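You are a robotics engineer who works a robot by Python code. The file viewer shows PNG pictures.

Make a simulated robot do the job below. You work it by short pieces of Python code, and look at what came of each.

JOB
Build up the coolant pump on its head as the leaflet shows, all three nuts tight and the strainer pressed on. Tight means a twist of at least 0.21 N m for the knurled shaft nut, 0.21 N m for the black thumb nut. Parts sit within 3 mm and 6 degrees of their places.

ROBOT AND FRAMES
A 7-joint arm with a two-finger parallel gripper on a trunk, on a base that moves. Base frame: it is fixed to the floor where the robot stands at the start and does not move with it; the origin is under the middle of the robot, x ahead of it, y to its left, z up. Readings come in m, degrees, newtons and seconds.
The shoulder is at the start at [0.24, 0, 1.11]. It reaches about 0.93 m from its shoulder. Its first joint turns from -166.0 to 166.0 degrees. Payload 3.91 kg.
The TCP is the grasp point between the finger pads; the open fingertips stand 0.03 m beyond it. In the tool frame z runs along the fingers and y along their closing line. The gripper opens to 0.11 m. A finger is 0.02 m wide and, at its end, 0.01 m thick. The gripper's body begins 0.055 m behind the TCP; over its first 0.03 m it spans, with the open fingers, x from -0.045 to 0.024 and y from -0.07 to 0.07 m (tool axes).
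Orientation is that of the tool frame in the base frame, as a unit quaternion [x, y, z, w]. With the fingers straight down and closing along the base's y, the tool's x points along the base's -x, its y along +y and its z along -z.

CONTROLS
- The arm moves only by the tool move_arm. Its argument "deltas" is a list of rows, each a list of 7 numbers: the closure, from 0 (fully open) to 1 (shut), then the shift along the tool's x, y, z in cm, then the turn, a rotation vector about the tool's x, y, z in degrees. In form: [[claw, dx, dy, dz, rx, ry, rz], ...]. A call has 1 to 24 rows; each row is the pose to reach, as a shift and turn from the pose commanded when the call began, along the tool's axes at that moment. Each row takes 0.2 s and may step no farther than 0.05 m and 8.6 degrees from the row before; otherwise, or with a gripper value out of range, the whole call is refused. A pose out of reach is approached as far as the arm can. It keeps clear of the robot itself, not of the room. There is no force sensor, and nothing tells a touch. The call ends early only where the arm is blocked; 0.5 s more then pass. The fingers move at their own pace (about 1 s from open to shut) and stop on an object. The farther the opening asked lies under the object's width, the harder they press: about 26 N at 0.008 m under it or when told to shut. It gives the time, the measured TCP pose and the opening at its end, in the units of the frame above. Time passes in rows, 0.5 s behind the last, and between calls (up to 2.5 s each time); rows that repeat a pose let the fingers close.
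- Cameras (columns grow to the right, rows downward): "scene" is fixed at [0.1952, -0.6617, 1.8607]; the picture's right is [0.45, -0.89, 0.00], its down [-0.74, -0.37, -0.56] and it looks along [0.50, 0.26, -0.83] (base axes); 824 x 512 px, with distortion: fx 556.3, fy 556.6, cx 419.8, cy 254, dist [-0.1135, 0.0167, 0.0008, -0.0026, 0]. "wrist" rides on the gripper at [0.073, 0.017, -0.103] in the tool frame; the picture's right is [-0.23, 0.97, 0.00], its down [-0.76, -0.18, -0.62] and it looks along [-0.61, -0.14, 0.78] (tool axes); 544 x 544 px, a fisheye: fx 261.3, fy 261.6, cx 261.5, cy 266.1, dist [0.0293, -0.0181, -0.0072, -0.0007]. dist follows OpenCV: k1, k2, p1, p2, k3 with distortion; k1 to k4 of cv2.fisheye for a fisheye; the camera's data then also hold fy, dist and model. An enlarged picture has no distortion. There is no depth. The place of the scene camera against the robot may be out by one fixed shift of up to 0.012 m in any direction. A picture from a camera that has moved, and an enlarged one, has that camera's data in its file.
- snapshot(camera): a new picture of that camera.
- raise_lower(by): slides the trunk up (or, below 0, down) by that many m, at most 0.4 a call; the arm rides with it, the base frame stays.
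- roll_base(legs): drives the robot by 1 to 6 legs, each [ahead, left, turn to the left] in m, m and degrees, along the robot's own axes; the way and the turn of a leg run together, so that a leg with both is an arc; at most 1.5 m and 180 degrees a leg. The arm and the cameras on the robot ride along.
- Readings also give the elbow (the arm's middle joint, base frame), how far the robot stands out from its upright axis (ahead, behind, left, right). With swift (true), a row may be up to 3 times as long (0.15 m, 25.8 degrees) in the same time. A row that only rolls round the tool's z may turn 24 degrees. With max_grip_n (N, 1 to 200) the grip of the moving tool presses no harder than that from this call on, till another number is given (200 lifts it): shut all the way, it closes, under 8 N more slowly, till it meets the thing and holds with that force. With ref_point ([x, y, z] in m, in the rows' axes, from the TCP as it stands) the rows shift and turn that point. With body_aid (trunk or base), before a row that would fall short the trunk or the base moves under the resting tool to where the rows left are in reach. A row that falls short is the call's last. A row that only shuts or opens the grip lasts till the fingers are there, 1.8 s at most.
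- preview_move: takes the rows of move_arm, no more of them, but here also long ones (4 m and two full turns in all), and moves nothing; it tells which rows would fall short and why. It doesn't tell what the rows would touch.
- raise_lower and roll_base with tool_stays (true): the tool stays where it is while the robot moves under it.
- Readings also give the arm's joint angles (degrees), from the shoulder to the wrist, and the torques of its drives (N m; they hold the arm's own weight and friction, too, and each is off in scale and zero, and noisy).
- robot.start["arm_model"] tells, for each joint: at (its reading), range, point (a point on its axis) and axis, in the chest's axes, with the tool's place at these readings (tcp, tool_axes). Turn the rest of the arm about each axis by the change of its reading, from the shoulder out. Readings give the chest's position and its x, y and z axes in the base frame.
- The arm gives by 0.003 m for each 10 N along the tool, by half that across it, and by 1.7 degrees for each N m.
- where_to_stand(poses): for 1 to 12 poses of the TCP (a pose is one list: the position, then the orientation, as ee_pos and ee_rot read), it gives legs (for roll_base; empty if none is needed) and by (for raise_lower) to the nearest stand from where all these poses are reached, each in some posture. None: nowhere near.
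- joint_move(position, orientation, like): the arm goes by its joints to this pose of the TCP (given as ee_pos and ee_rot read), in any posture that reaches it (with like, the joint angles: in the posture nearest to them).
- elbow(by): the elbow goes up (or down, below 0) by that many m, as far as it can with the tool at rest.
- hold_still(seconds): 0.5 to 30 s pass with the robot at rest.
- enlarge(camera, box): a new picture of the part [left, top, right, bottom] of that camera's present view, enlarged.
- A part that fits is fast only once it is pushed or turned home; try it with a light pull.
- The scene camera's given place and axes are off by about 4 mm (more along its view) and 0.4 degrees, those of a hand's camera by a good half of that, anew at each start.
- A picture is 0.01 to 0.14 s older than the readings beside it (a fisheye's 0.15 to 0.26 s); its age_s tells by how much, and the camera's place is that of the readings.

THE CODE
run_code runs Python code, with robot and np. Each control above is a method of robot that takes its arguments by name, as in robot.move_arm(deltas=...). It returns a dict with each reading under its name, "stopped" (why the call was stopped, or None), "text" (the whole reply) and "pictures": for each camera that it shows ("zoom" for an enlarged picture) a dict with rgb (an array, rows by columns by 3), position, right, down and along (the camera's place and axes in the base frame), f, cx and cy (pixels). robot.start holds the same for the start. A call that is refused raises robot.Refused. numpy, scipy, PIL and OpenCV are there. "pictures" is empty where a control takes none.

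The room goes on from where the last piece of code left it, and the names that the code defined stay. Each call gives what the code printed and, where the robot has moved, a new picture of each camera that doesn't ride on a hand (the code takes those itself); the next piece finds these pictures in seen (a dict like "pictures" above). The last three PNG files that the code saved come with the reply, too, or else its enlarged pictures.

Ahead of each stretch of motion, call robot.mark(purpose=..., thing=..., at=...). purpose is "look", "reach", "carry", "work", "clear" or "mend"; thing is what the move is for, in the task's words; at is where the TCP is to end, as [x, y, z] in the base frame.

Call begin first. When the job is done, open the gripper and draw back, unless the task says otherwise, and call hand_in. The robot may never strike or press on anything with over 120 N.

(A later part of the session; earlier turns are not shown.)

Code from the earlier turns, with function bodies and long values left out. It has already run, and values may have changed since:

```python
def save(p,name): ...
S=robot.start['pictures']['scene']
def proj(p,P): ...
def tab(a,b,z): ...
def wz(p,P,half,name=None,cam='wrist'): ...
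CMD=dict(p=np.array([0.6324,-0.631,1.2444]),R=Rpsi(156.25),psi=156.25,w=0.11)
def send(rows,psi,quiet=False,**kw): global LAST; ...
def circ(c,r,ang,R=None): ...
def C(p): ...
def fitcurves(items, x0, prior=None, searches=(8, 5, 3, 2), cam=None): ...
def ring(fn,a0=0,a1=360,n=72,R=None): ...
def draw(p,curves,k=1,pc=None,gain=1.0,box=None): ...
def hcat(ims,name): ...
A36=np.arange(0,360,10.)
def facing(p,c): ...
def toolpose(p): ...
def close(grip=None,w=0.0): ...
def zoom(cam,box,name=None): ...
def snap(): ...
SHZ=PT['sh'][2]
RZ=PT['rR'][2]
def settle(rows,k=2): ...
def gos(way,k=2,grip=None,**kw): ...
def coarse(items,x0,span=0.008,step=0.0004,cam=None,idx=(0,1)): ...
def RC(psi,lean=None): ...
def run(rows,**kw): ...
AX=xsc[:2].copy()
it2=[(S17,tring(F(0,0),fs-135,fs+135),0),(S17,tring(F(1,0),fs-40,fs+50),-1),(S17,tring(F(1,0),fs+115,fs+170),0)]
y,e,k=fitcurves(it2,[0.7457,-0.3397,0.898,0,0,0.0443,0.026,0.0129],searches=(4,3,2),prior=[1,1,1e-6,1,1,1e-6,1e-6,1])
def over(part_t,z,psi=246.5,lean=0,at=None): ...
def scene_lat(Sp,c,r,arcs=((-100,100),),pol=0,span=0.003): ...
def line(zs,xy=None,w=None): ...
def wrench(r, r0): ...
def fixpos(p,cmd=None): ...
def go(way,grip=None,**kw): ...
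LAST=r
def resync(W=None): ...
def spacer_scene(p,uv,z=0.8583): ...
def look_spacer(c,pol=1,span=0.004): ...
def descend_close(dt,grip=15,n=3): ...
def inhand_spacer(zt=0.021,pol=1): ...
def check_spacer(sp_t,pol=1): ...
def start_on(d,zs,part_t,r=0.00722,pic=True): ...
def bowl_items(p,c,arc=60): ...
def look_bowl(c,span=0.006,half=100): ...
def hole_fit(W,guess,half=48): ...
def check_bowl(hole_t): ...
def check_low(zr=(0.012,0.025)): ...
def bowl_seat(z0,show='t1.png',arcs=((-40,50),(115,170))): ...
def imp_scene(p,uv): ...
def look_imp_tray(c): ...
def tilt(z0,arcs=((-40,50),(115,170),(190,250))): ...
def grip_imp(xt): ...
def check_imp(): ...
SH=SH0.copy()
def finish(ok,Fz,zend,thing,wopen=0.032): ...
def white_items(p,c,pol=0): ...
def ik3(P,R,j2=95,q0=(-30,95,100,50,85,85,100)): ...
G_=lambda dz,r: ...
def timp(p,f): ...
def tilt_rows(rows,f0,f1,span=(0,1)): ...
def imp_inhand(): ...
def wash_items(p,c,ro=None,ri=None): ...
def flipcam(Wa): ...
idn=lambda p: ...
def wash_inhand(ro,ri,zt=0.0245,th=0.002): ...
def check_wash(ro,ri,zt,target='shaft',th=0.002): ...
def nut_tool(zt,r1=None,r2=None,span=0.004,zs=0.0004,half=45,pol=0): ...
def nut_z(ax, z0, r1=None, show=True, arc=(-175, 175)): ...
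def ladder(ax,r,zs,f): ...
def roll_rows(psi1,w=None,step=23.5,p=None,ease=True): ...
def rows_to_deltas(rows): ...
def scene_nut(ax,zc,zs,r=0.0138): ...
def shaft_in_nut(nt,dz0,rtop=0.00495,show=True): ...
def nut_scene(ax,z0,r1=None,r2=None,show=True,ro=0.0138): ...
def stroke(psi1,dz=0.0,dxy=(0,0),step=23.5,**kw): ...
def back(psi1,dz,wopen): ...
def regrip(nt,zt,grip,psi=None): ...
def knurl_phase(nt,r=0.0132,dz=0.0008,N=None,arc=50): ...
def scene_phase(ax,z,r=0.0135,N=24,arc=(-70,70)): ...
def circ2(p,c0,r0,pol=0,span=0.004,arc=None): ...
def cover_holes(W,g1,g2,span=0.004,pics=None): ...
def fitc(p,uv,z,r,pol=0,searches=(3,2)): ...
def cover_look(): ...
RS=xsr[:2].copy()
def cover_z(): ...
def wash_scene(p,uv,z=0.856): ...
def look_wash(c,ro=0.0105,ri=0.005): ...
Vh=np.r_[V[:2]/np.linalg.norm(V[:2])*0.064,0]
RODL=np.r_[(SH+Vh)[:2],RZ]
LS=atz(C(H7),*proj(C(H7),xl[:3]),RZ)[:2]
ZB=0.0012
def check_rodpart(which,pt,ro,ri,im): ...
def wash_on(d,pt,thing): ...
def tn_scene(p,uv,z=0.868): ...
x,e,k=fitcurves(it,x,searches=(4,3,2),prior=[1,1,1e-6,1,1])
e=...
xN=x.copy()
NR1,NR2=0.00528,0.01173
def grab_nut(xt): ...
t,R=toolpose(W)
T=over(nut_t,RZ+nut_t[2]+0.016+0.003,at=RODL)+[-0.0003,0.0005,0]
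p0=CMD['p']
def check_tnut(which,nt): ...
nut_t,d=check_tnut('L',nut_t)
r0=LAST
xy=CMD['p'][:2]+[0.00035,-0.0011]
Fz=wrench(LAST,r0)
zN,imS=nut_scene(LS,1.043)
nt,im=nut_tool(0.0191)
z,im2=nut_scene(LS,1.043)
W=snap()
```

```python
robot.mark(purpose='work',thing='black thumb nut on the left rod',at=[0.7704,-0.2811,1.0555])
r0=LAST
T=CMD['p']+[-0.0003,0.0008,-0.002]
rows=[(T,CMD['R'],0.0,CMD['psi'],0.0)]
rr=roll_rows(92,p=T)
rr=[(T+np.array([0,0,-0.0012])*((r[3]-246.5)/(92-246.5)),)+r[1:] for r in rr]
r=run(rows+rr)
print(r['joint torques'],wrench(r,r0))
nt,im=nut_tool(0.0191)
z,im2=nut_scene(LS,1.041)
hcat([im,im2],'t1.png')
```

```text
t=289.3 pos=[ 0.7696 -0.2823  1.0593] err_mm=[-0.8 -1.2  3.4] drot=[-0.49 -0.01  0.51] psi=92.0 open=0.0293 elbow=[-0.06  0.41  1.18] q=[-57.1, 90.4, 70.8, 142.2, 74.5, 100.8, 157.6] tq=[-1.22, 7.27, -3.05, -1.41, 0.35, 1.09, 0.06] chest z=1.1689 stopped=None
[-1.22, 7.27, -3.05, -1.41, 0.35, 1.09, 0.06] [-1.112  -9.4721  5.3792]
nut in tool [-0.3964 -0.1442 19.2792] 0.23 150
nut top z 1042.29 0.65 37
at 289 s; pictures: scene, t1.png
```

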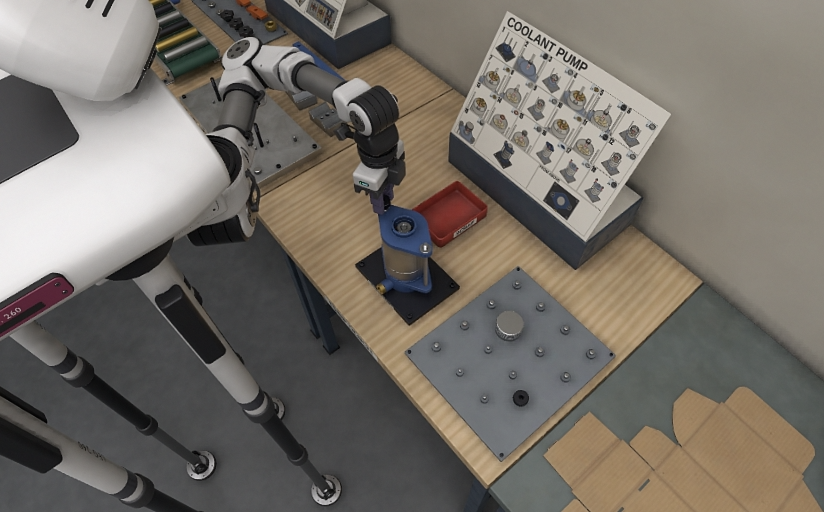

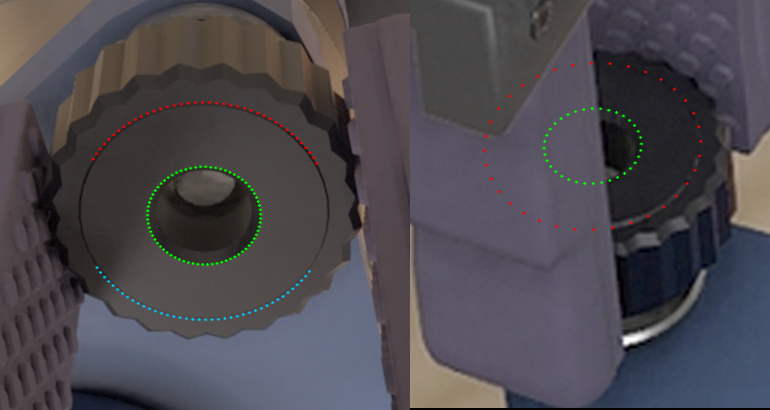

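```python
back(408,0.002,0.042)
rfree=LAST
nt,im=nut_tool(0.0191,zs=0.001)
z,im2=nut_scene(LS,1.041)
hcat([im,im2],'t1.png');print(CMD['p'])
```

```text
t=293.6 pos=[ 0.7701 -0.2823  1.0592] err_mm=[-0.3 -1.2  1.3] drot=[-0.3   0.12  0.31] psi=408.0 open=0.0425 elbow=[-0.09  0.41  1.29] q=[-62.4, 109.0, 76.7, 141.9, 68.0, 82.8, -152.0] tq=[0.45, 7.73, -4.72, -2.32, -0.09, 0.0, 0.03] chest z=1.1687 stopped=None
nut in tool [-1.7624 -1.2446 18.4812] 0.19 152
nut top z 1042.18 0.34 75
[ 0.7704 -0.2811  1.0579]
at 294 s; pictures: scene, t1.png
```

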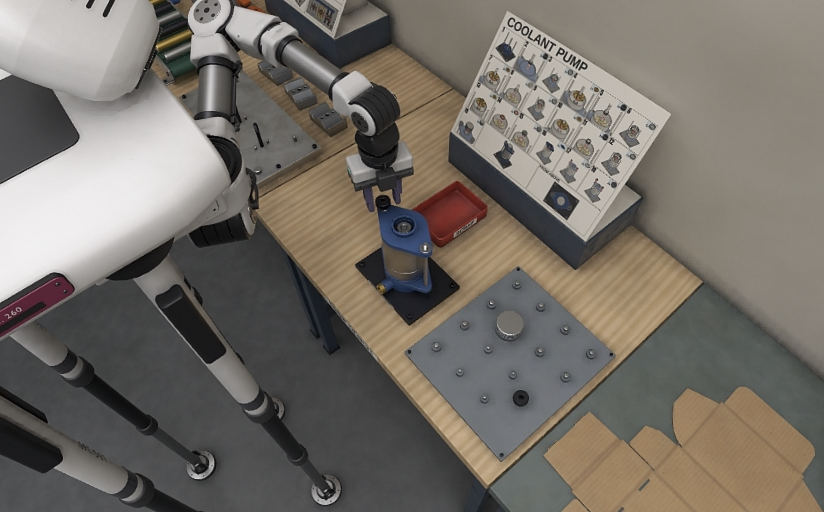

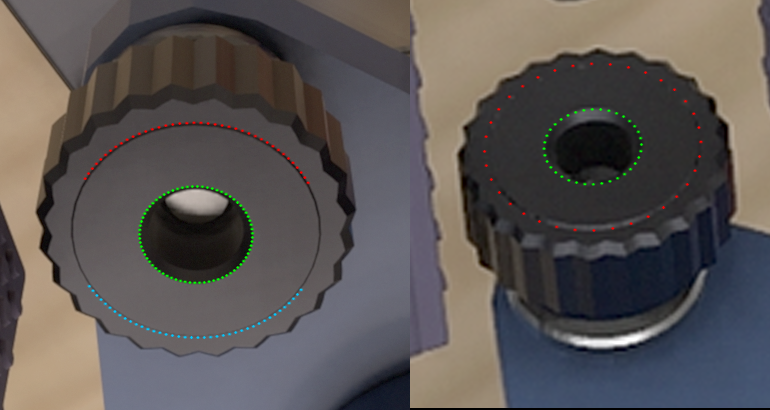

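```python
def cycle(nt,ax,psi_end=95,psi_back=408,dxy=(0.002,0),zt=0.019,grip=20):
    regrip(nt,zt,grip);r0=LAST;p0=CMD['p'].copy()
    r=stroke(psi_end,-0.0022,dxy);print('twist',r['joint torques'][6],'force',wrench(r,r0))
    return p0,r
p0,r=cycle(nt,LS)
nt2,im=nut_tool(0.0191)
hcat([im],'t1.png')
```

```text
t=298.2 pos=[ 0.7689 -0.2827  1.058 ] err_mm=[-1.4 -1.1  1.7] drot=[-0.16 -0.01  0.11] psi=95.0 open=0.0285 elbow=[-0.06  0.41  1.2 ] q=[-57.5, 92.7, 71.4, 142.0, 73.6, 99.0, 155.5] tq=[-1.21, 7.47, -3.43, -1.39, 0.39, 0.54, 0.04] chest z=1.1687 stopped=None
twist 0.04 force [-5.0501 -3.9483  4.7412]
nut in tool [-0.1163 -0.097  19.2568] 0.25 149
at 298 s; pictures: scene, t1.png
```

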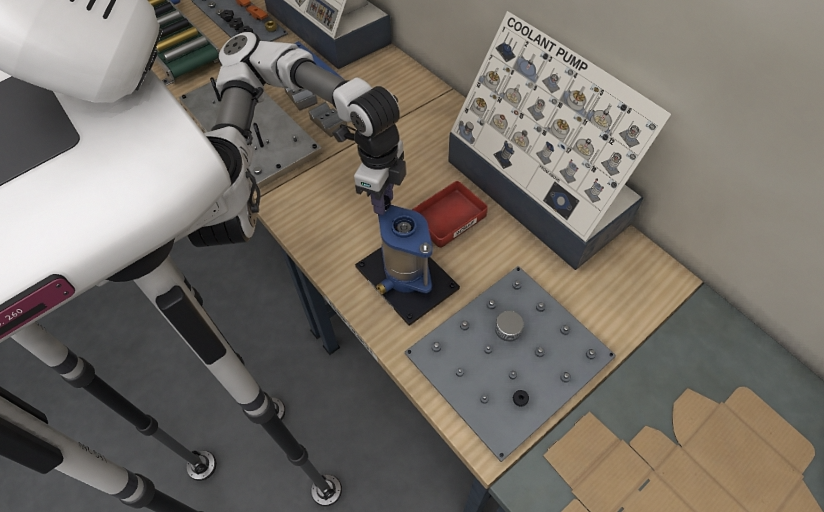

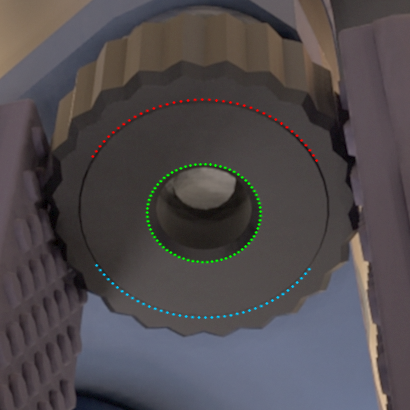

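```python
def back2(psi1,T,wopen=0.042):
    send([(CMD['p'],CMD['R'],wopen)],CMD['psi'],quiet=True)
    rows=roll_rows(psi1);pa=CMD['p'].copy();psi0=CMD['psi']
    rows=[(pa+(T-pa)*((r[3]-psi0)/(psi1-psi0)),)+r[1:] for r in rows]
    run(settle(rows,1))
back2(408,p0+[0,0,-0.0011])
nt,im=nut_tool(0.0191,zs=0.001)
z,im2=nut_scene(LS,1.041)
hcat([im,im2],'t1.png');print(CMD['p'])
```

```text
t=302.7 pos=[ 0.7696 -0.2821  1.0585] err_mm=[ 1.3 -0.5  1.1] drot=[-0.06 -0.15  0.41] psi=408.0 open=0.0416 elbow=[-0.1   0.41  1.3 ] q=[-62.7, 111.0, 76.9, 142.2, 67.1, 81.1, -151.9] tq=[-0.24, 7.1, -4.44, -3.03, 0.03, -0.01, 0.05] chest z=1.169 stopped=None
nut in tool [-0.3574  0.0501 19.6227] 0.21 151
nut top z 1041.22 0.4 83
[ 0.7683 -0.2816  1.0574]
at 303 s; pictures: scene, t1.png
```

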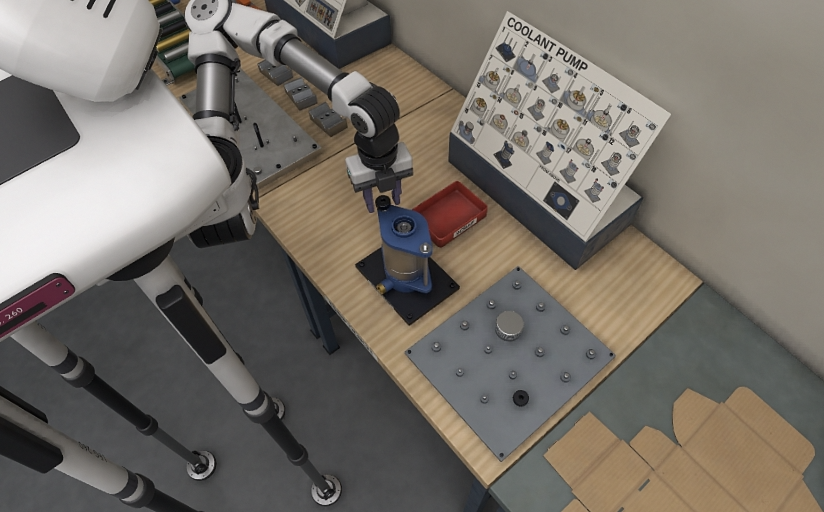

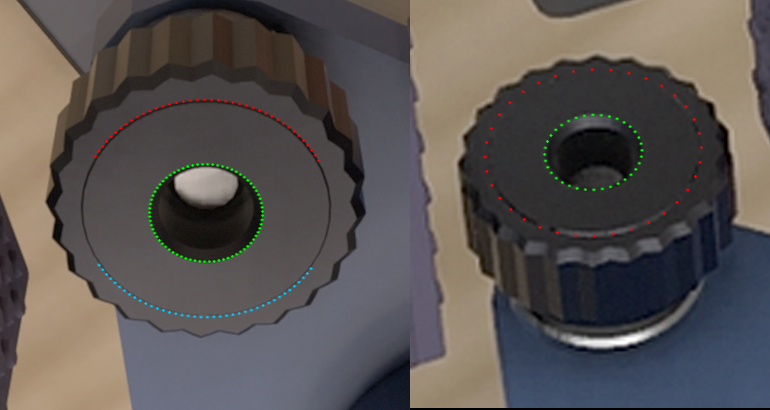

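```python
p0,r=cycle(nt,LS,zt=0.0195)
if r['joint torques'][6]<0.13:
    back2(408,p0+[0,0,-0.0011])
    nt,im=nut_tool(0.0195,zs=0.001)
    z,im2=nut_scene(LS,1.040)
    hcat([im,im2],'t1.png');print(CMD['p'])
```

```text
t=307.3 pos=[ 0.7709 -0.2827  1.0583] err_mm=[ 0.6 -1.1  3.1] drot=[-0.08  0.08 -0.06] psi=95.0 open=0.0292 elbow=[-0.06  0.41  1.18] q=[-56.8, 90.3, 71.3, 142.1, 74.7, 101.1, 155.0] tq=[-1.97, 8.09, -4.24, -1.9, 0.61, 0.75, 0.05] chest z=1.17 stopped=None
twist 0.05 force [-3.3835 -3.0108  2.1865]
t=311.7 pos=[ 0.7676 -0.2817  1.0573] err_mm=[-0.7 -0.1  1. ] drot=[-0.1  -0.05  0.16] psi=408.0 open=0.0421 elbow=[-0.09  0.41  1.29] q=[-62.1, 108.3, 76.2, 142.4, 68.2, 83.5, -152.7] tq=[0.16, 7.03, -4.54, -2.89, 0.07, -0.05, 0.05] chest z=1.167 stopped=None
nut in tool [-0.9766  0.6069 19.6734] 0.34 152
nut top z 1040.03 0.35 89
[ 0.7683 -0.2816  1.0563]
at 312 s; pictures: scene, t1.png
```

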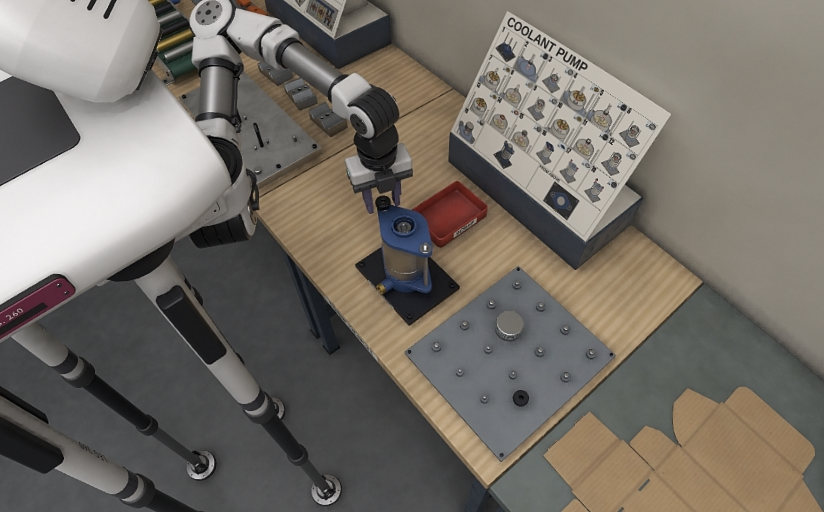

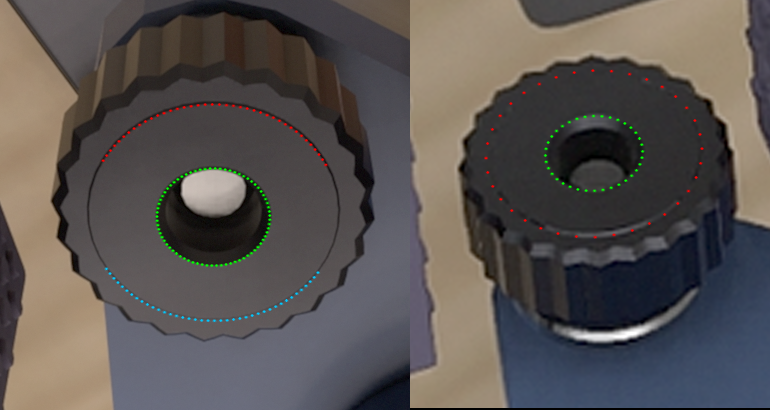

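```python
regrip(nt,0.0197,200);r0=LAST;p0=CMD['p'].copy()
nt1,im1=nut_tool(0.0197);ph0=knurl_phase(nt1,r=0.0140,N=24)
r=stroke(92,-0.0022,(0.002,0));print('twist',r['joint torques'][6],'force',wrench(r,r0))
nt2,im=nut_tool(0.0197);ph1=knurl_phase(nt2,r=0.0140,N=24);print(ph0,ph1)
z,im2=nut_scene(LS,1.039)
hcat([im1,im,im2],'t1.png')
```

```text
nut in tool [-0.2645 -0.3741 20.2252] 0.32 152
t=316.2 pos=[ 0.7706 -0.2843  1.0554] err_mm=[ 0.5 -1.6  1.3] drot=[ 0.16 -0.16 -0.22] psi=92.0 open=0.0286 elbow=[-0.06  0.41  1.2 ] q=[-57.2, 93.3, 71.3, 141.9, 73.3, 98.9, 158.4] tq=[1.67, 7.87, -4.44, -2.36, 0.55, -0.62, 0.08] chest z=1.1635 stopped=None
twist 0.08 force [-2.7843  4.2733  2.8094]
nut in tool [-0.9286 -0.3747 20.0975] 0.35 151
(np.int64(24), np.float64(-2.1229810974441405), np.float64(1.7807867450225217)) (np.int64(24), np.float64(0.4148139735766507), np.float64(0.30897736143995))
nut top z 1038.49 0.44 30
at 316 s; pictures: scene, t1.png
```

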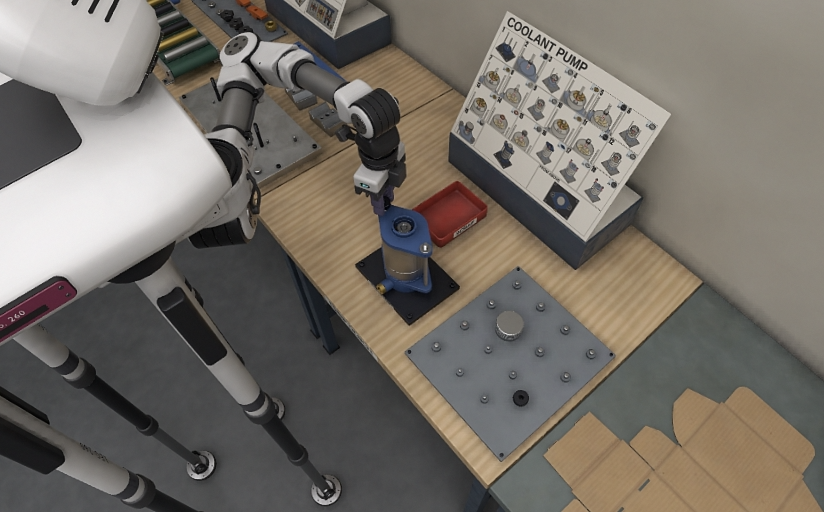

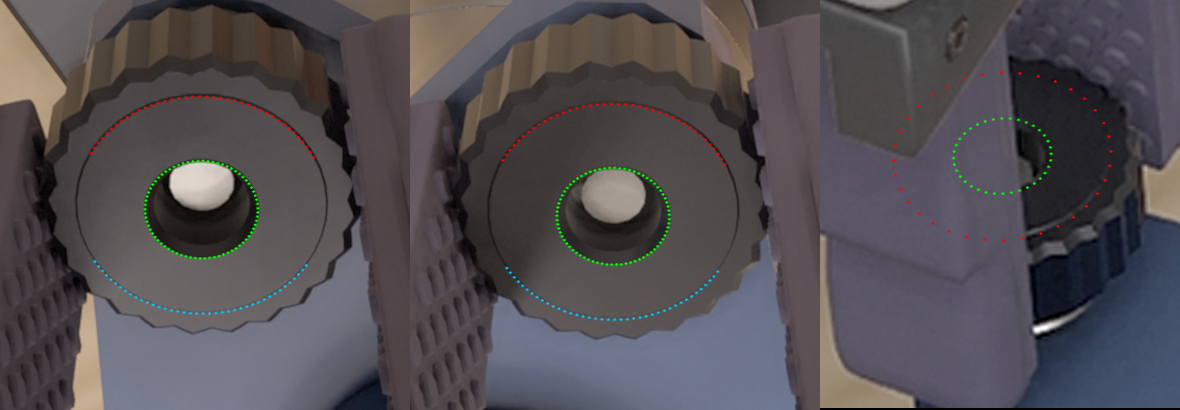

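```python
back2(408,p0+[0,0.0008,-0.0011])
nt,im=nut_tool(0.0198,zs=0.001)
z,im2=nut_scene(LS,1.039)
hcat([im,im2],'t1.png');print(CMD['p'])
```

```text
t=320.6 pos=[ 0.7683 -0.2828  1.055 ] err_mm=[ 0.2 -0.9 -0.2] drot=[0.   0.   0.16] psi=408.0 open=0.0423 elbow=[-0.09  0.41  1.29] q=[-62.4, 109.4, 75.9, 142.2, 67.2, 83.0, -152.3] tq=[0.61, 6.99, -4.57, -3.15, -0.1, 0.14, 0.07] chest z=1.1633 stopped=None
nut in tool [-0.5551  1.3628 19.9218] 0.29 152
nut top z 1038.91 0.33 89
[ 0.7681 -0.2819  1.0552]
at 321 s; pictures: scene, t1.png
```

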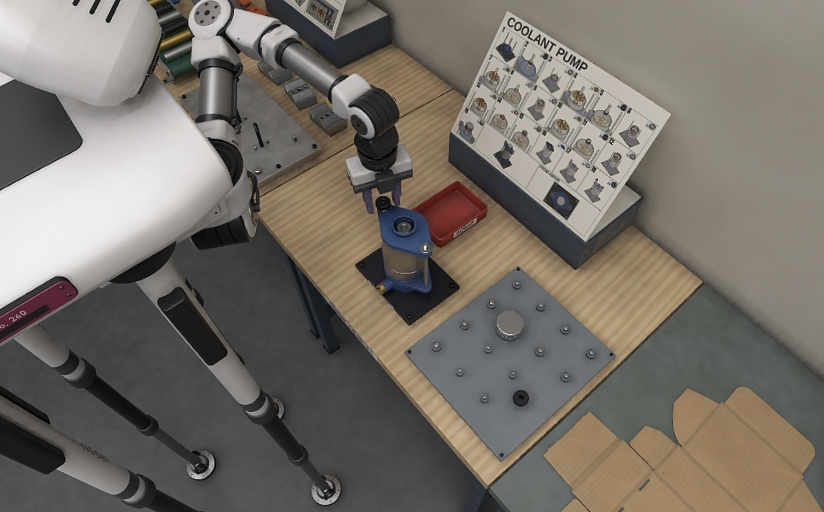

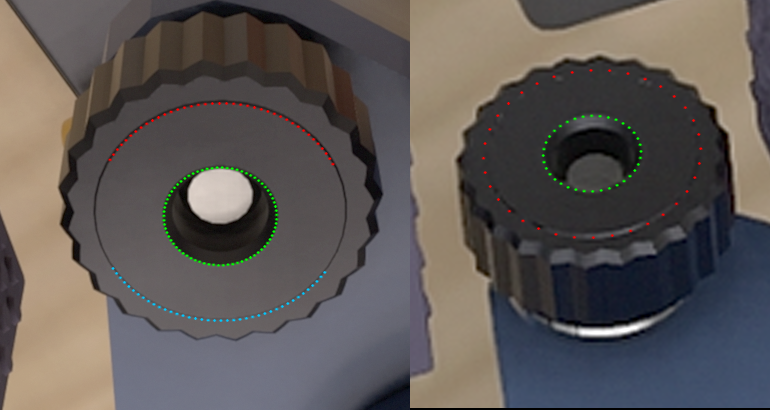

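```python
def tighten(nt,ends,zt=0.0199,dxy=(0.0015,0)):
    regrip(nt,zt,200);r0=LAST;p0=CMD['p'].copy();ps0=CMD['psi']
    for e in ends:
        f=(CMD['psi']-e)/316
        r=stroke(e,-0.002*f,np.array(dxy)*f);print('twist',r['joint torques'][6],'force',wrench(r,r0))
        if r['joint torques'][6]>0.16: break
    return p0,r
p0,r=tighten(nt,[310,200,92])
nt2,im=nut_tool(0.0199)
z,im2=nut_scene(LS,1.038)
hcat([im,im2],'t1.png')
```

```text
t=323.4 pos=[ 0.7686 -0.2802  1.0539] err_mm=[-0.6  3.1 -0.6] drot=[ 0.42 -0.19 -0.16] psi=310.0 open=0.0289 elbow=[-0.06  0.42  1.2 ] q=[-57.9, 94.2, 72.3, 142.2, 73.1, 97.7, -59.2] tq=[2.2, 7.31, -5.74, -3.86, 1.62, -2.15, 0.08] chest z=1.1663 stopped=None
twist 0.08 force [-2.0543 10.3228  1.611 ]
t=325.0 pos=[ 0.7698 -0.2823  1.0542] err_mm=[0.1 1.  0.4] drot=[ 0.36 -0.05 -0.42] psi=200.0 open=0.0283 elbow=[-0.06  0.41  1.2 ] q=[-57.7, 94.3, 72.6, 142.3, 73.6, 97.4, 50.7] tq=[1.22, 7.58, -5.25, -3.84, 1.19, -1.44, 0.04] chest z=1.1676 stopped=None
twist 0.04 force [-1.5432  6.3899  1.0538]
t=326.6 pos=[ 0.7704 -0.2799  1.0535] err_mm=[0.2 3.4 0.3] drot=[ 0.33 -0.16  0.11] psi=92.0 open=0.0283 elbow=[-0.06  0.41  1.19] q=[-57.0, 92.2, 71.1, 142.0, 73.6, 100.2, 157.9] tq=[1.94, 7.49, -5.78, -3.34, 1.65, -2.15, 0.08] chest z=1.1625 stopped=None
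twist 0.08 force [-1.9305 10.2301  1.4273]
nut in tool [-3.111  -0.3365 19.535 ] 0.26 150
nut top z 1038.51 0.73 41
at 327 s; pictures: scene, t1.png
```

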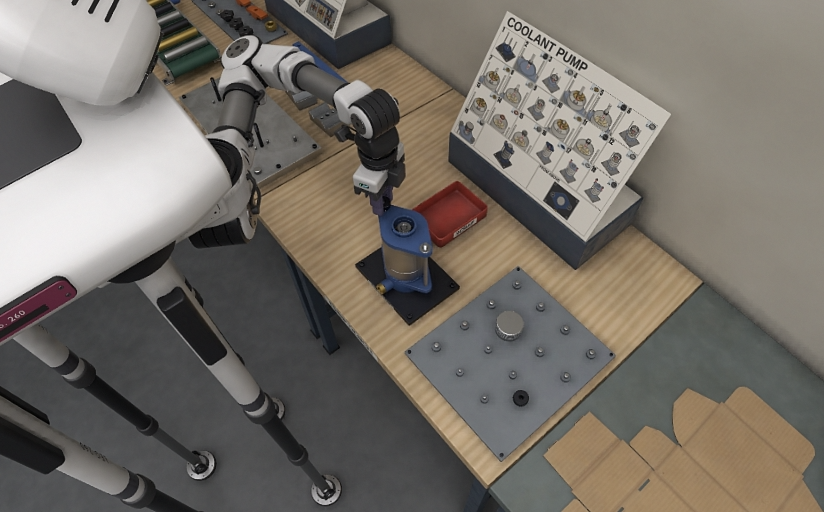

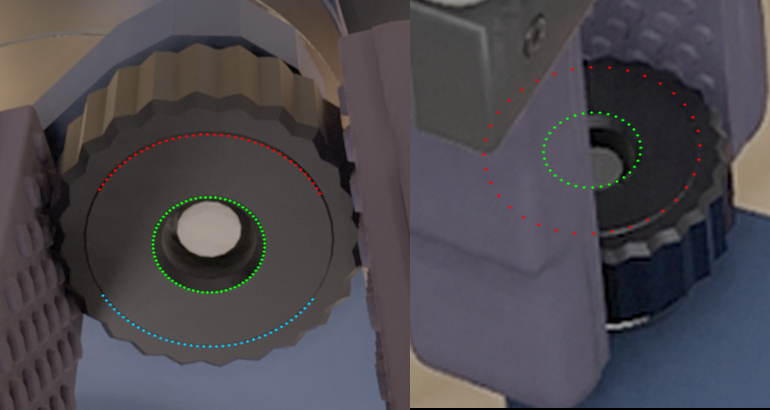

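```python
back2(408,np.array([0.7684,-0.2819,1.0545]))
nt,im=nut_tool(0.0198,zs=0.001)
z,im2=nut_scene(LS,1.038)
hcat([im,im2],'t1.png');print(CMD['p'])
```

```text
t=331.2 pos=[ 0.7689 -0.2831  1.0536] err_mm=[ 0.5 -1.2 -0.9] drot=[ 0.15 -0.06  0.16] psi=408.0 open=0.0426 elbow=[-0.1   0.41  1.3 ] q=[-62.6, 111.0, 76.8, 142.1, 66.9, 81.2, -151.6] tq=[-0.73, 7.36, -4.54, -2.98, -0.06, 0.13, -0.02] chest z=1.1632 stopped=None
nut in tool [-1.129  -0.3692 20.1676] 0.26 152
nut top z 1038.02 0.32 91
[ 0.7684 -0.2819  1.0545]
at 331 s; pictures: scene, t1.png
```

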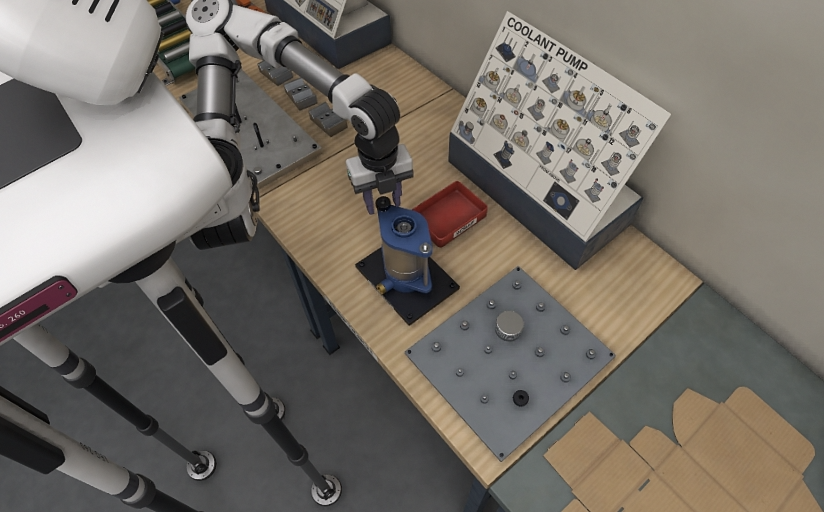

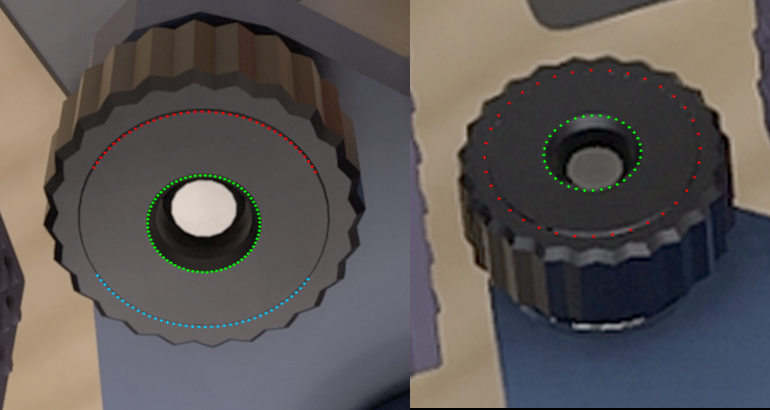

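```python
regrip(nt,0.020,200);r0=LAST;p0=CMD['p'].copy()
nt1,im1=nut_tool(0.020);ph0=[knurl_phase(nt1,r=rr,N=24,dz=0.0012) for rr in (0.0135,0.014,0.0144)]
r=stroke(408-52.5,-0.0003,(0.0003,0.0));print('twist',r['joint torques'][6],'force',wrench(r,r0))
nt2,im=nut_tool(0.020);ph1=[knurl_phase(nt2,r=rr,N=24,dz=0.0012) for rr in (0.0135,0.014,0.0144)];print(np.round(ph0,2),np.round(ph1,2))
z,im2=nut_scene(LS,1.038)
hcat([im1,im,im2],'t1.png')
```

```text
nut in tool [ 0.5102 -0.3666 20.1176] 0.28 152
t=333.7 pos=[ 0.7669 -0.2817  1.0538] err_mm=[-0.8  0.8 -0.2] drot=[-0.23  0.01  0.37] psi=355.5 open=0.0289 elbow=[-0.08  0.42  1.25] q=[-60.6, 102.9, 74.3, 142.4, 69.9, 88.9, -102.5] tq=[0.78, 7.2, -5.21, -3.1, 0.56, -0.81, -0.01] chest z=1.1629 stopped=None
twist -0.01 force [-5.3217  6.0492  1.9711]
nut in tool [ 0.5289 -0.389  20.0794] 0.35 145
[[24.   -5.53  0.05]
 [24.    4.96  0.86]
 [24.    4.8   0.85]] [[24.    0.25  0.09]
 [24.    1.97  0.03]
 [24.   -2.65  5.9 ]]
nut top z 1037.82 0.48 72
at 334 s; pictures: scene, t1.png
```

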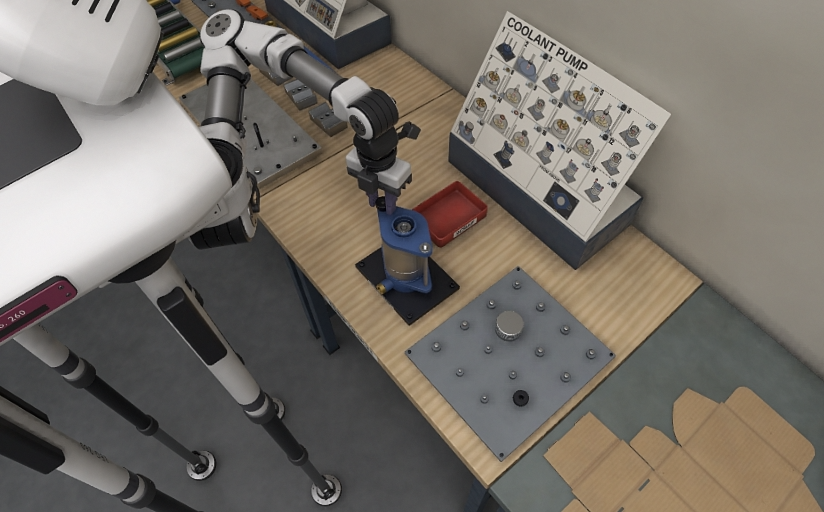

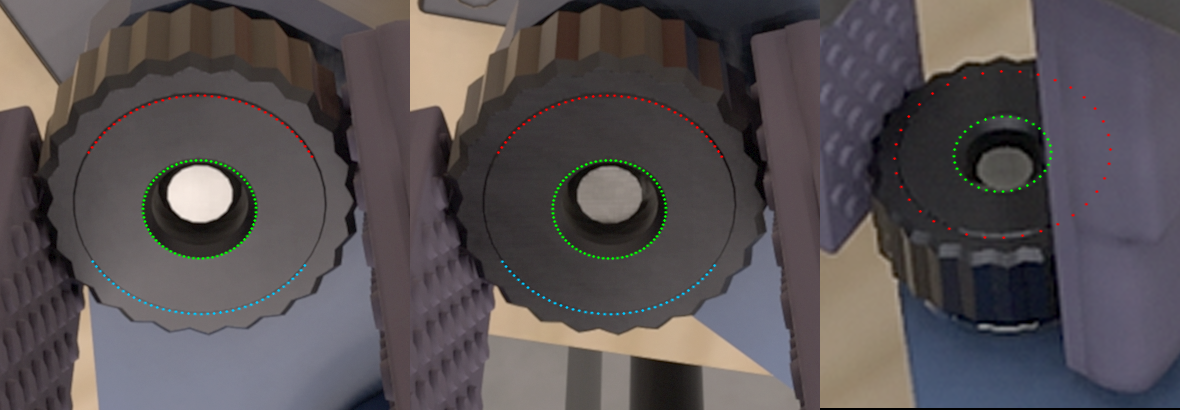

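```python
def turn_on(ends,xy,r0):
    for e in ends:
        f=(CMD['psi']-e)/316
        r=stroke(e,-0.0014*f,(np.array(xy)-CMD['p'][:2])*0.8);print('twist',r['joint torques'][6],'force',wrench(r,r0))
        if r['joint torques'][6]>0.16: break
    return r
r=turn_on([260,170,92],(0.7696,-0.2812),r0)
nt2,im3=nut_tool(0.020)
z,im2=nut_scene(LS,1.037)
hcat([im,im3,im2],'t1.png')
```

```text
t=335.3 pos=[ 0.769  -0.2793  1.054 ] err_mm=[-0.2  2.2  0.4] drot=[ 0.46 -0.37  0.02] psi=260.0 open=0.0289 elbow=[-0.06  0.42  1.2 ] q=[-58.2, 95.0, 71.6, 142.0, 72.4, 97.7, -9.1] tq=[2.87, 7.33, -5.0, -2.36, 0.31, -1.68, 0.12] chest z=1.1606 stopped=None
twist 0.12 force [-2.4735  9.9865  2.8212]
t=336.7 pos=[ 0.7721 -0.2821  1.0543] err_mm=[ 2.6 -0.8  1.1] drot=[-0.17 -0.68  0.24] psi=170.0 open=0.0289 elbow=[-0.06  0.41  1.2 ] q=[-58.0, 93.4, 72.4, 142.5, 74.6, 97.9, 80.5] tq=[1.81, 7.36, -4.21, -0.23, -1.54, -0.16, 0.11] chest z=1.1671 stopped=None
twist 0.11 force [3.5109 0.1869 0.1476]
t=338.1 pos=[ 0.7692 -0.2807  1.0528] err_mm=[-0.4  0.5 -0.1] drot=[-0.08 -0.08  0.43] psi=92.0 open=0.029 elbow=[-0.06  0.41  1.18] q=[-57.2, 90.8, 71.7, 142.4, 75.0, 100.3, 157.5] tq=[0.76, 8.28, -4.49, -1.11, 0.05, 0.44, 0.33] chest z=1.1691 stopped=None
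twist 0.33 force [-4.1113 -0.0688  1.7419]
nut in tool [-2.7625 -0.3381 20.2916] 0.26 150
nut top z 1036.72 0.41 33
at 338 s; pictures: scene, t1.png
```

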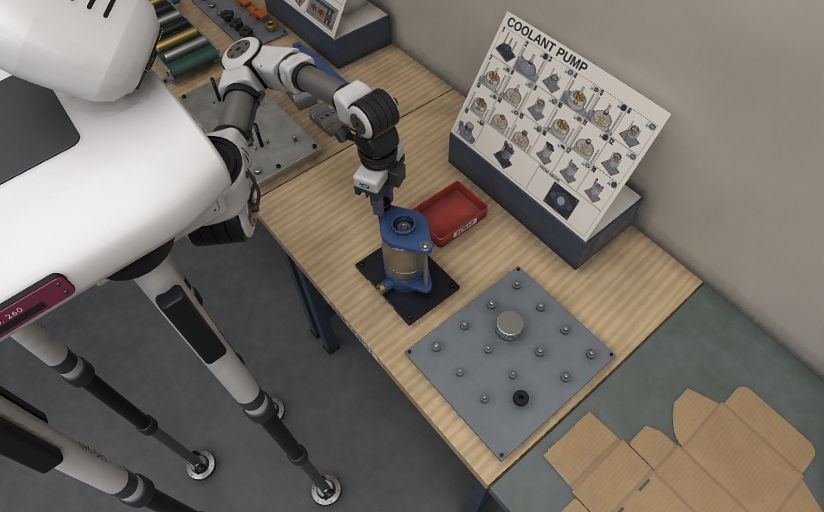

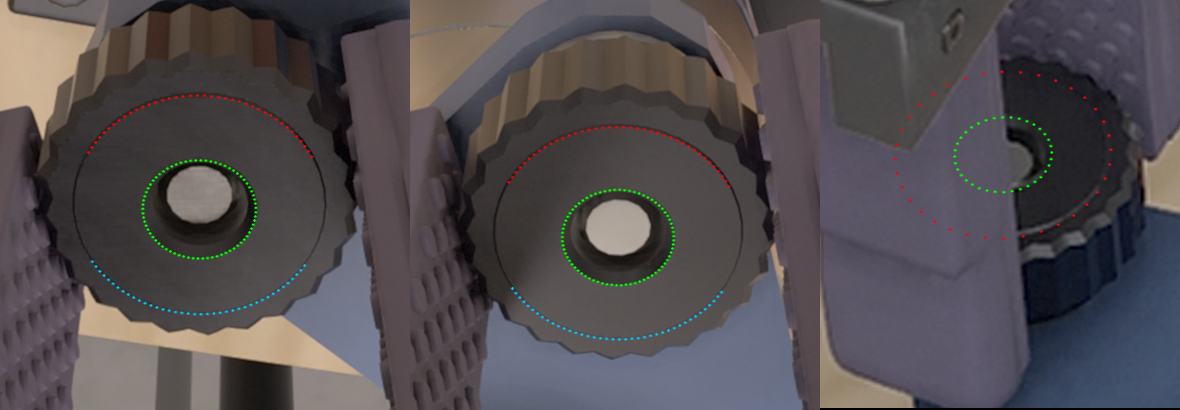

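```python
Sp=wz(S,[*AX,1.0],69,cam='scene');save(Sp,'s1.png')
W=snap();save(W,'w.png')
print([round(robot.hold_still.__doc__ is None)] if False else '')
```

```text
at 338 s; pictures: s1.png, w.png
```

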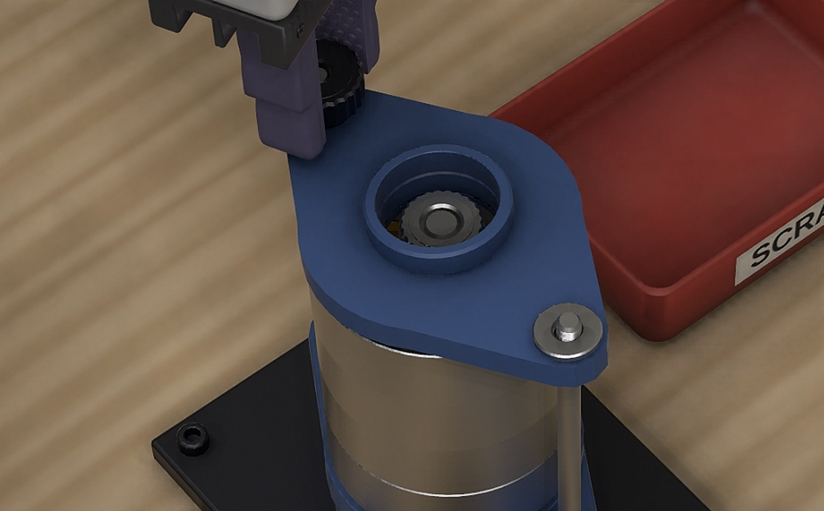

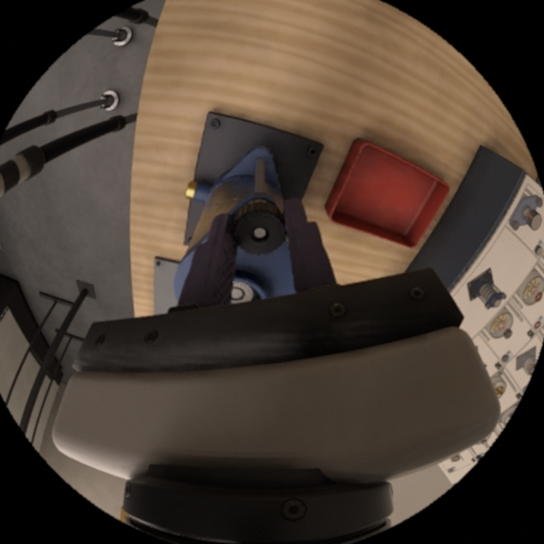

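```python
Sp=wz(S,[*AX,1.02],69,cam='scene')
fs=facing(Sp,np.r_[RS,1.018])
it=[(Sp,ring(lambda x:(x[:3],0.0100)),0)]
for rr in (0.0095,0.010,0.0105,0.011):
    it=[(Sp,ring(lambda x:(x[:3],rr),fs+90,fs+270),0)]
    x=coarse(it,[*RS,1.025],0.006,0.0002,idx=(2,));x,e,k=fitcurves(it,x,searches=(2,1.5),prior=[0.001,0.001,1]);print(rr,(x[:2]-RS)*1000,x[2]*1000,round(e,2),k)
it2=[(Sp,ring(lambda x:(x[:3],0.0202),fs-10,fs+200),0)];y=coarse(it2,[*AX,1.030],0.005,0.0002,idx=(0,2));y,e,k=fitcurves(it2,y,searches=(2,1.5),prior=[0.0003,0.0003,1]);print('collar',(y[:2]-AX)*1000,y[2]*1000,round(e,2))
im=draw(Sp,[it[0][1](x)[0][::3],it2[0][1](y)[0][::2],circ(np.r_[RS,1.0353],0.003,A36),circ(np.r_[RS,1.021],0.0105,A36)],2,gain=1.4,box=(230,60,680,500))
hcat([im],'t1.png')
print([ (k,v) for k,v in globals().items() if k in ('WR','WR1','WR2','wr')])
```

```text
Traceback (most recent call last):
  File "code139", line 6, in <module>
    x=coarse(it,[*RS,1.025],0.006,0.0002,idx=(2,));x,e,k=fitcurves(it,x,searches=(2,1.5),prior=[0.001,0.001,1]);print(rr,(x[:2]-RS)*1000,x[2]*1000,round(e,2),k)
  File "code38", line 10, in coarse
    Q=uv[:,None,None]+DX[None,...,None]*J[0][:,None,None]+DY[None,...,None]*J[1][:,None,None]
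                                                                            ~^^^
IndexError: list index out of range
at 338 s; pictures: 770_zoom.png
```

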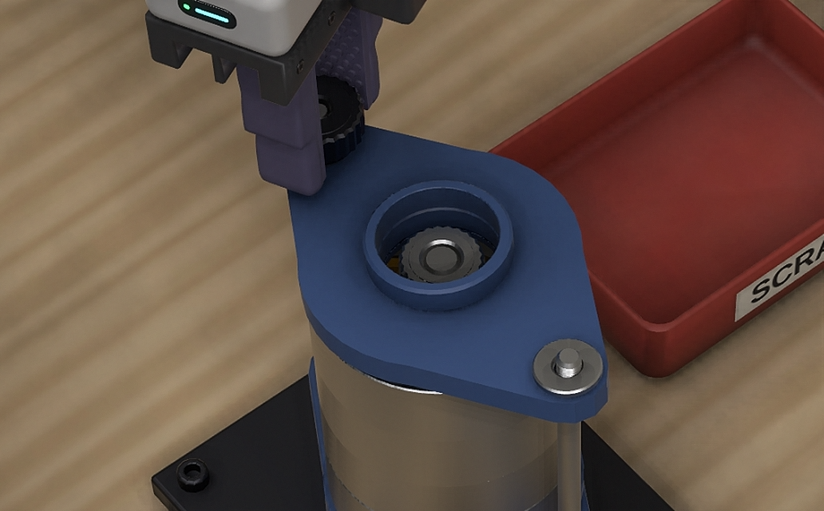

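```python
def right_washer():
    Sp=wz(S,[*AX,1.02],69,cam='scene');fs=facing(Sp,np.r_[RS,1.018])
    it=[(Sp,ring(lambda x:(x[:3],x[3]),fs+80,fs+280),0)]
    x=coarse([(Sp,ring(lambda x:(x[:3],0.0118),fs+80,fs+280),0)],[*RS,1.024],0.006,0.0002,idx=(0,2));x,e,k=fitcurves(it,[*x,0.0118],searches=(2,1.5),prior=[0.0005,0.0005,1,1]);print('washer',(x[:2]-RS)*1000,x[2]*1000,x[3]*1000,round(e,2),k)
    it2=[(Sp,ring(lambda x:(x[:3],0.0202),fs-10,fs+200),0)];y=coarse(it2,[*AX,1.030],0.005,0.0002,idx=(0,2));y,e,k=fitcurves(it2,y,searches=(2,1.5),prior=[0.0003,0.0003,1]);print('collar',(y[:2]-AX)*1000,y[2]*1000,round(e,2))
    return draw(Sp,[it[0][1](x)[0][::3],it2[0][1](y)[0][::2],circ(np.r_[RS,1.0353],0.003,A36),circ(np.r_[RS,1.021],x[3],A36)],2,gain=1.4,box=(230,60,680,500))
hcat([right_washer()],'t1.png')
```

```text
washer [-2.1648 -0.849 ] 1032.5517037108502 10.710517896632851 0.15 64
collar [-2.973  -1.1319] 1034.7842818023028 0.46
at 338 s; pictures: t1.png
```

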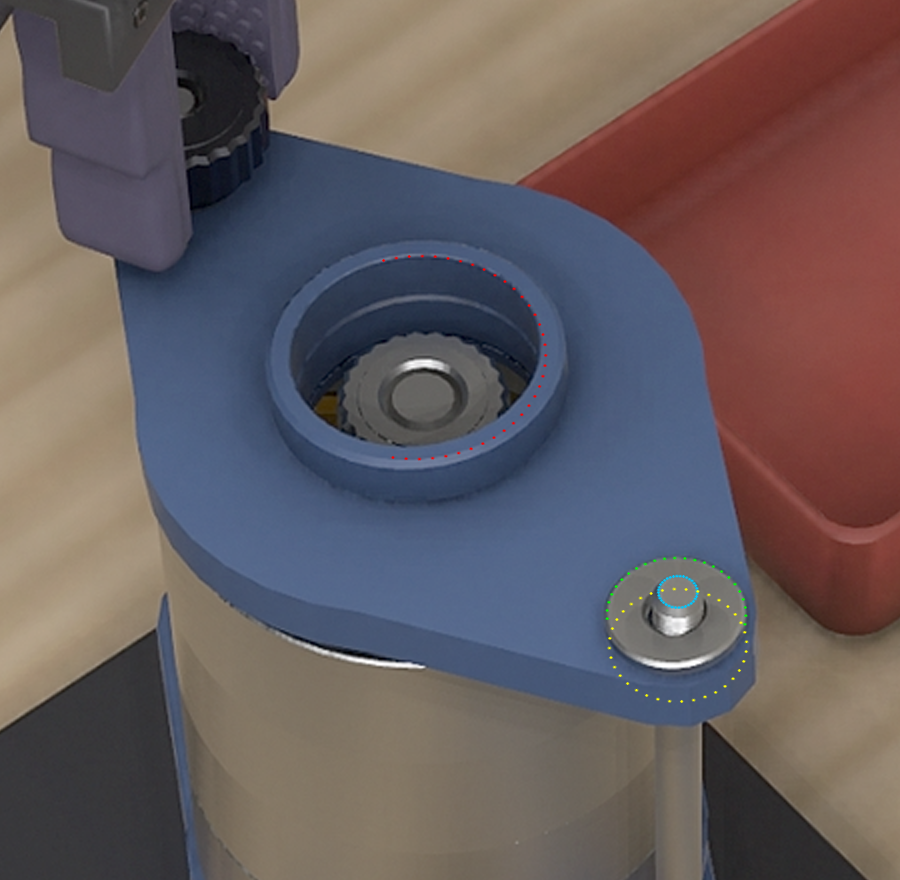

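```python
p=zoom('scene',[480,125,640,225],'l1.png');p=zoom('scene',[530,140,640,235],'l2.png')
```

```text
at 338 s; pictures: l1.png, l2.png
```

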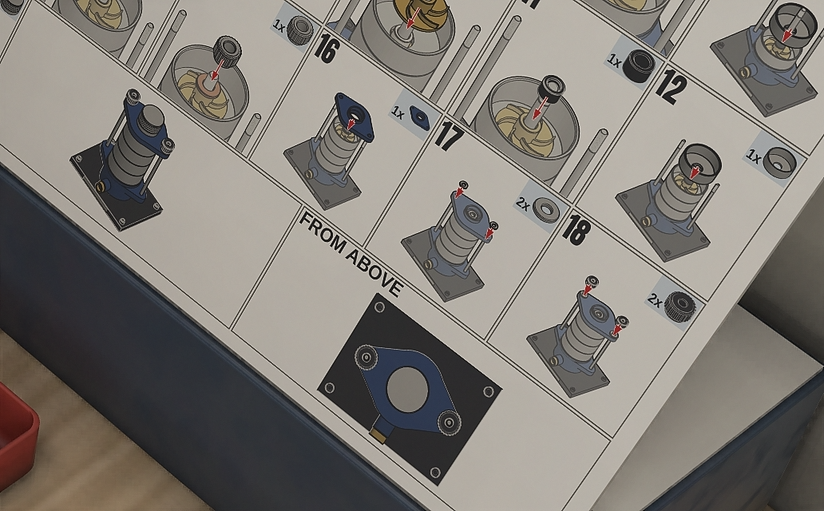

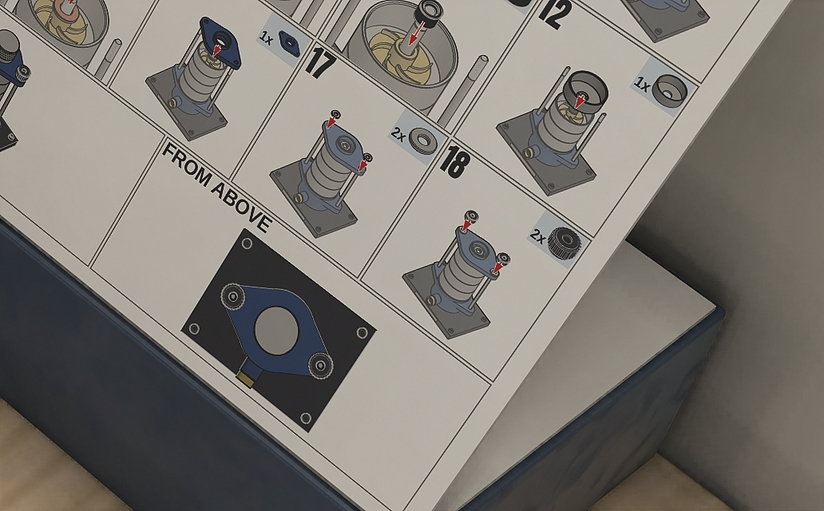

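```python
robot.mark(purpose='mend',thing='left thumb nut: ease back till the cover lies flat',at=[0.7696,-0.2830,1.0535])
def turn_about(psi1,nt,dz,dxy=(0,0)):
    psi0=CMD['psi'];p0=CMD['p'].copy();o=np.array([nt[0],nt[1],0]);ax=p0+RC(psi0)@o
    rows=[]
    for r in roll_rows(psi1):
        f=(r[3]-psi0)/(psi1-psi0);rows.append((ax-RC(r[3])@o+f*np.array([dxy[0],dxy[1],dz]),)+r[1:])
    return run(rows)
r=turn_about(212,nt2*[0.9,0,0],0.0006,(0.0003,0.0012));print('twist',r['joint torques'][6],'force',wrench(r,r0))
nt3,im3=nut_tool(0.020)
hcat([im3,right_washer()],'t1.png')
```

```text
t=340.2 pos=[ 0.768  -0.2821  1.054 ] err_mm=[0.1 1.7 0.5] drot=[ 0.25 -0.05  0.16] psi=212.0 open=0.0283 elbow=[-0.08  0.41  1.28] q=[-61.2, 107.1, 76.6, 142.4, 69.2, 84.6, 42.3] tq=[1.95, 6.63, -5.05, -2.99, -0.22, -1.18, -0.05] chest z=1.1675 stopped=None
twist -0.05 force [-1.74    6.9173  1.8084]
nut in tool [-3.2974 -0.0553 18.5933] 0.28 129
washer [-1.5416 -0.4293] 1027.1982842697505 11.062872553006104 0.32 68
collar [-1.9652  0.0177] 1033.425345137509 0.47
at 340 s; pictures: scene, t1.png
```

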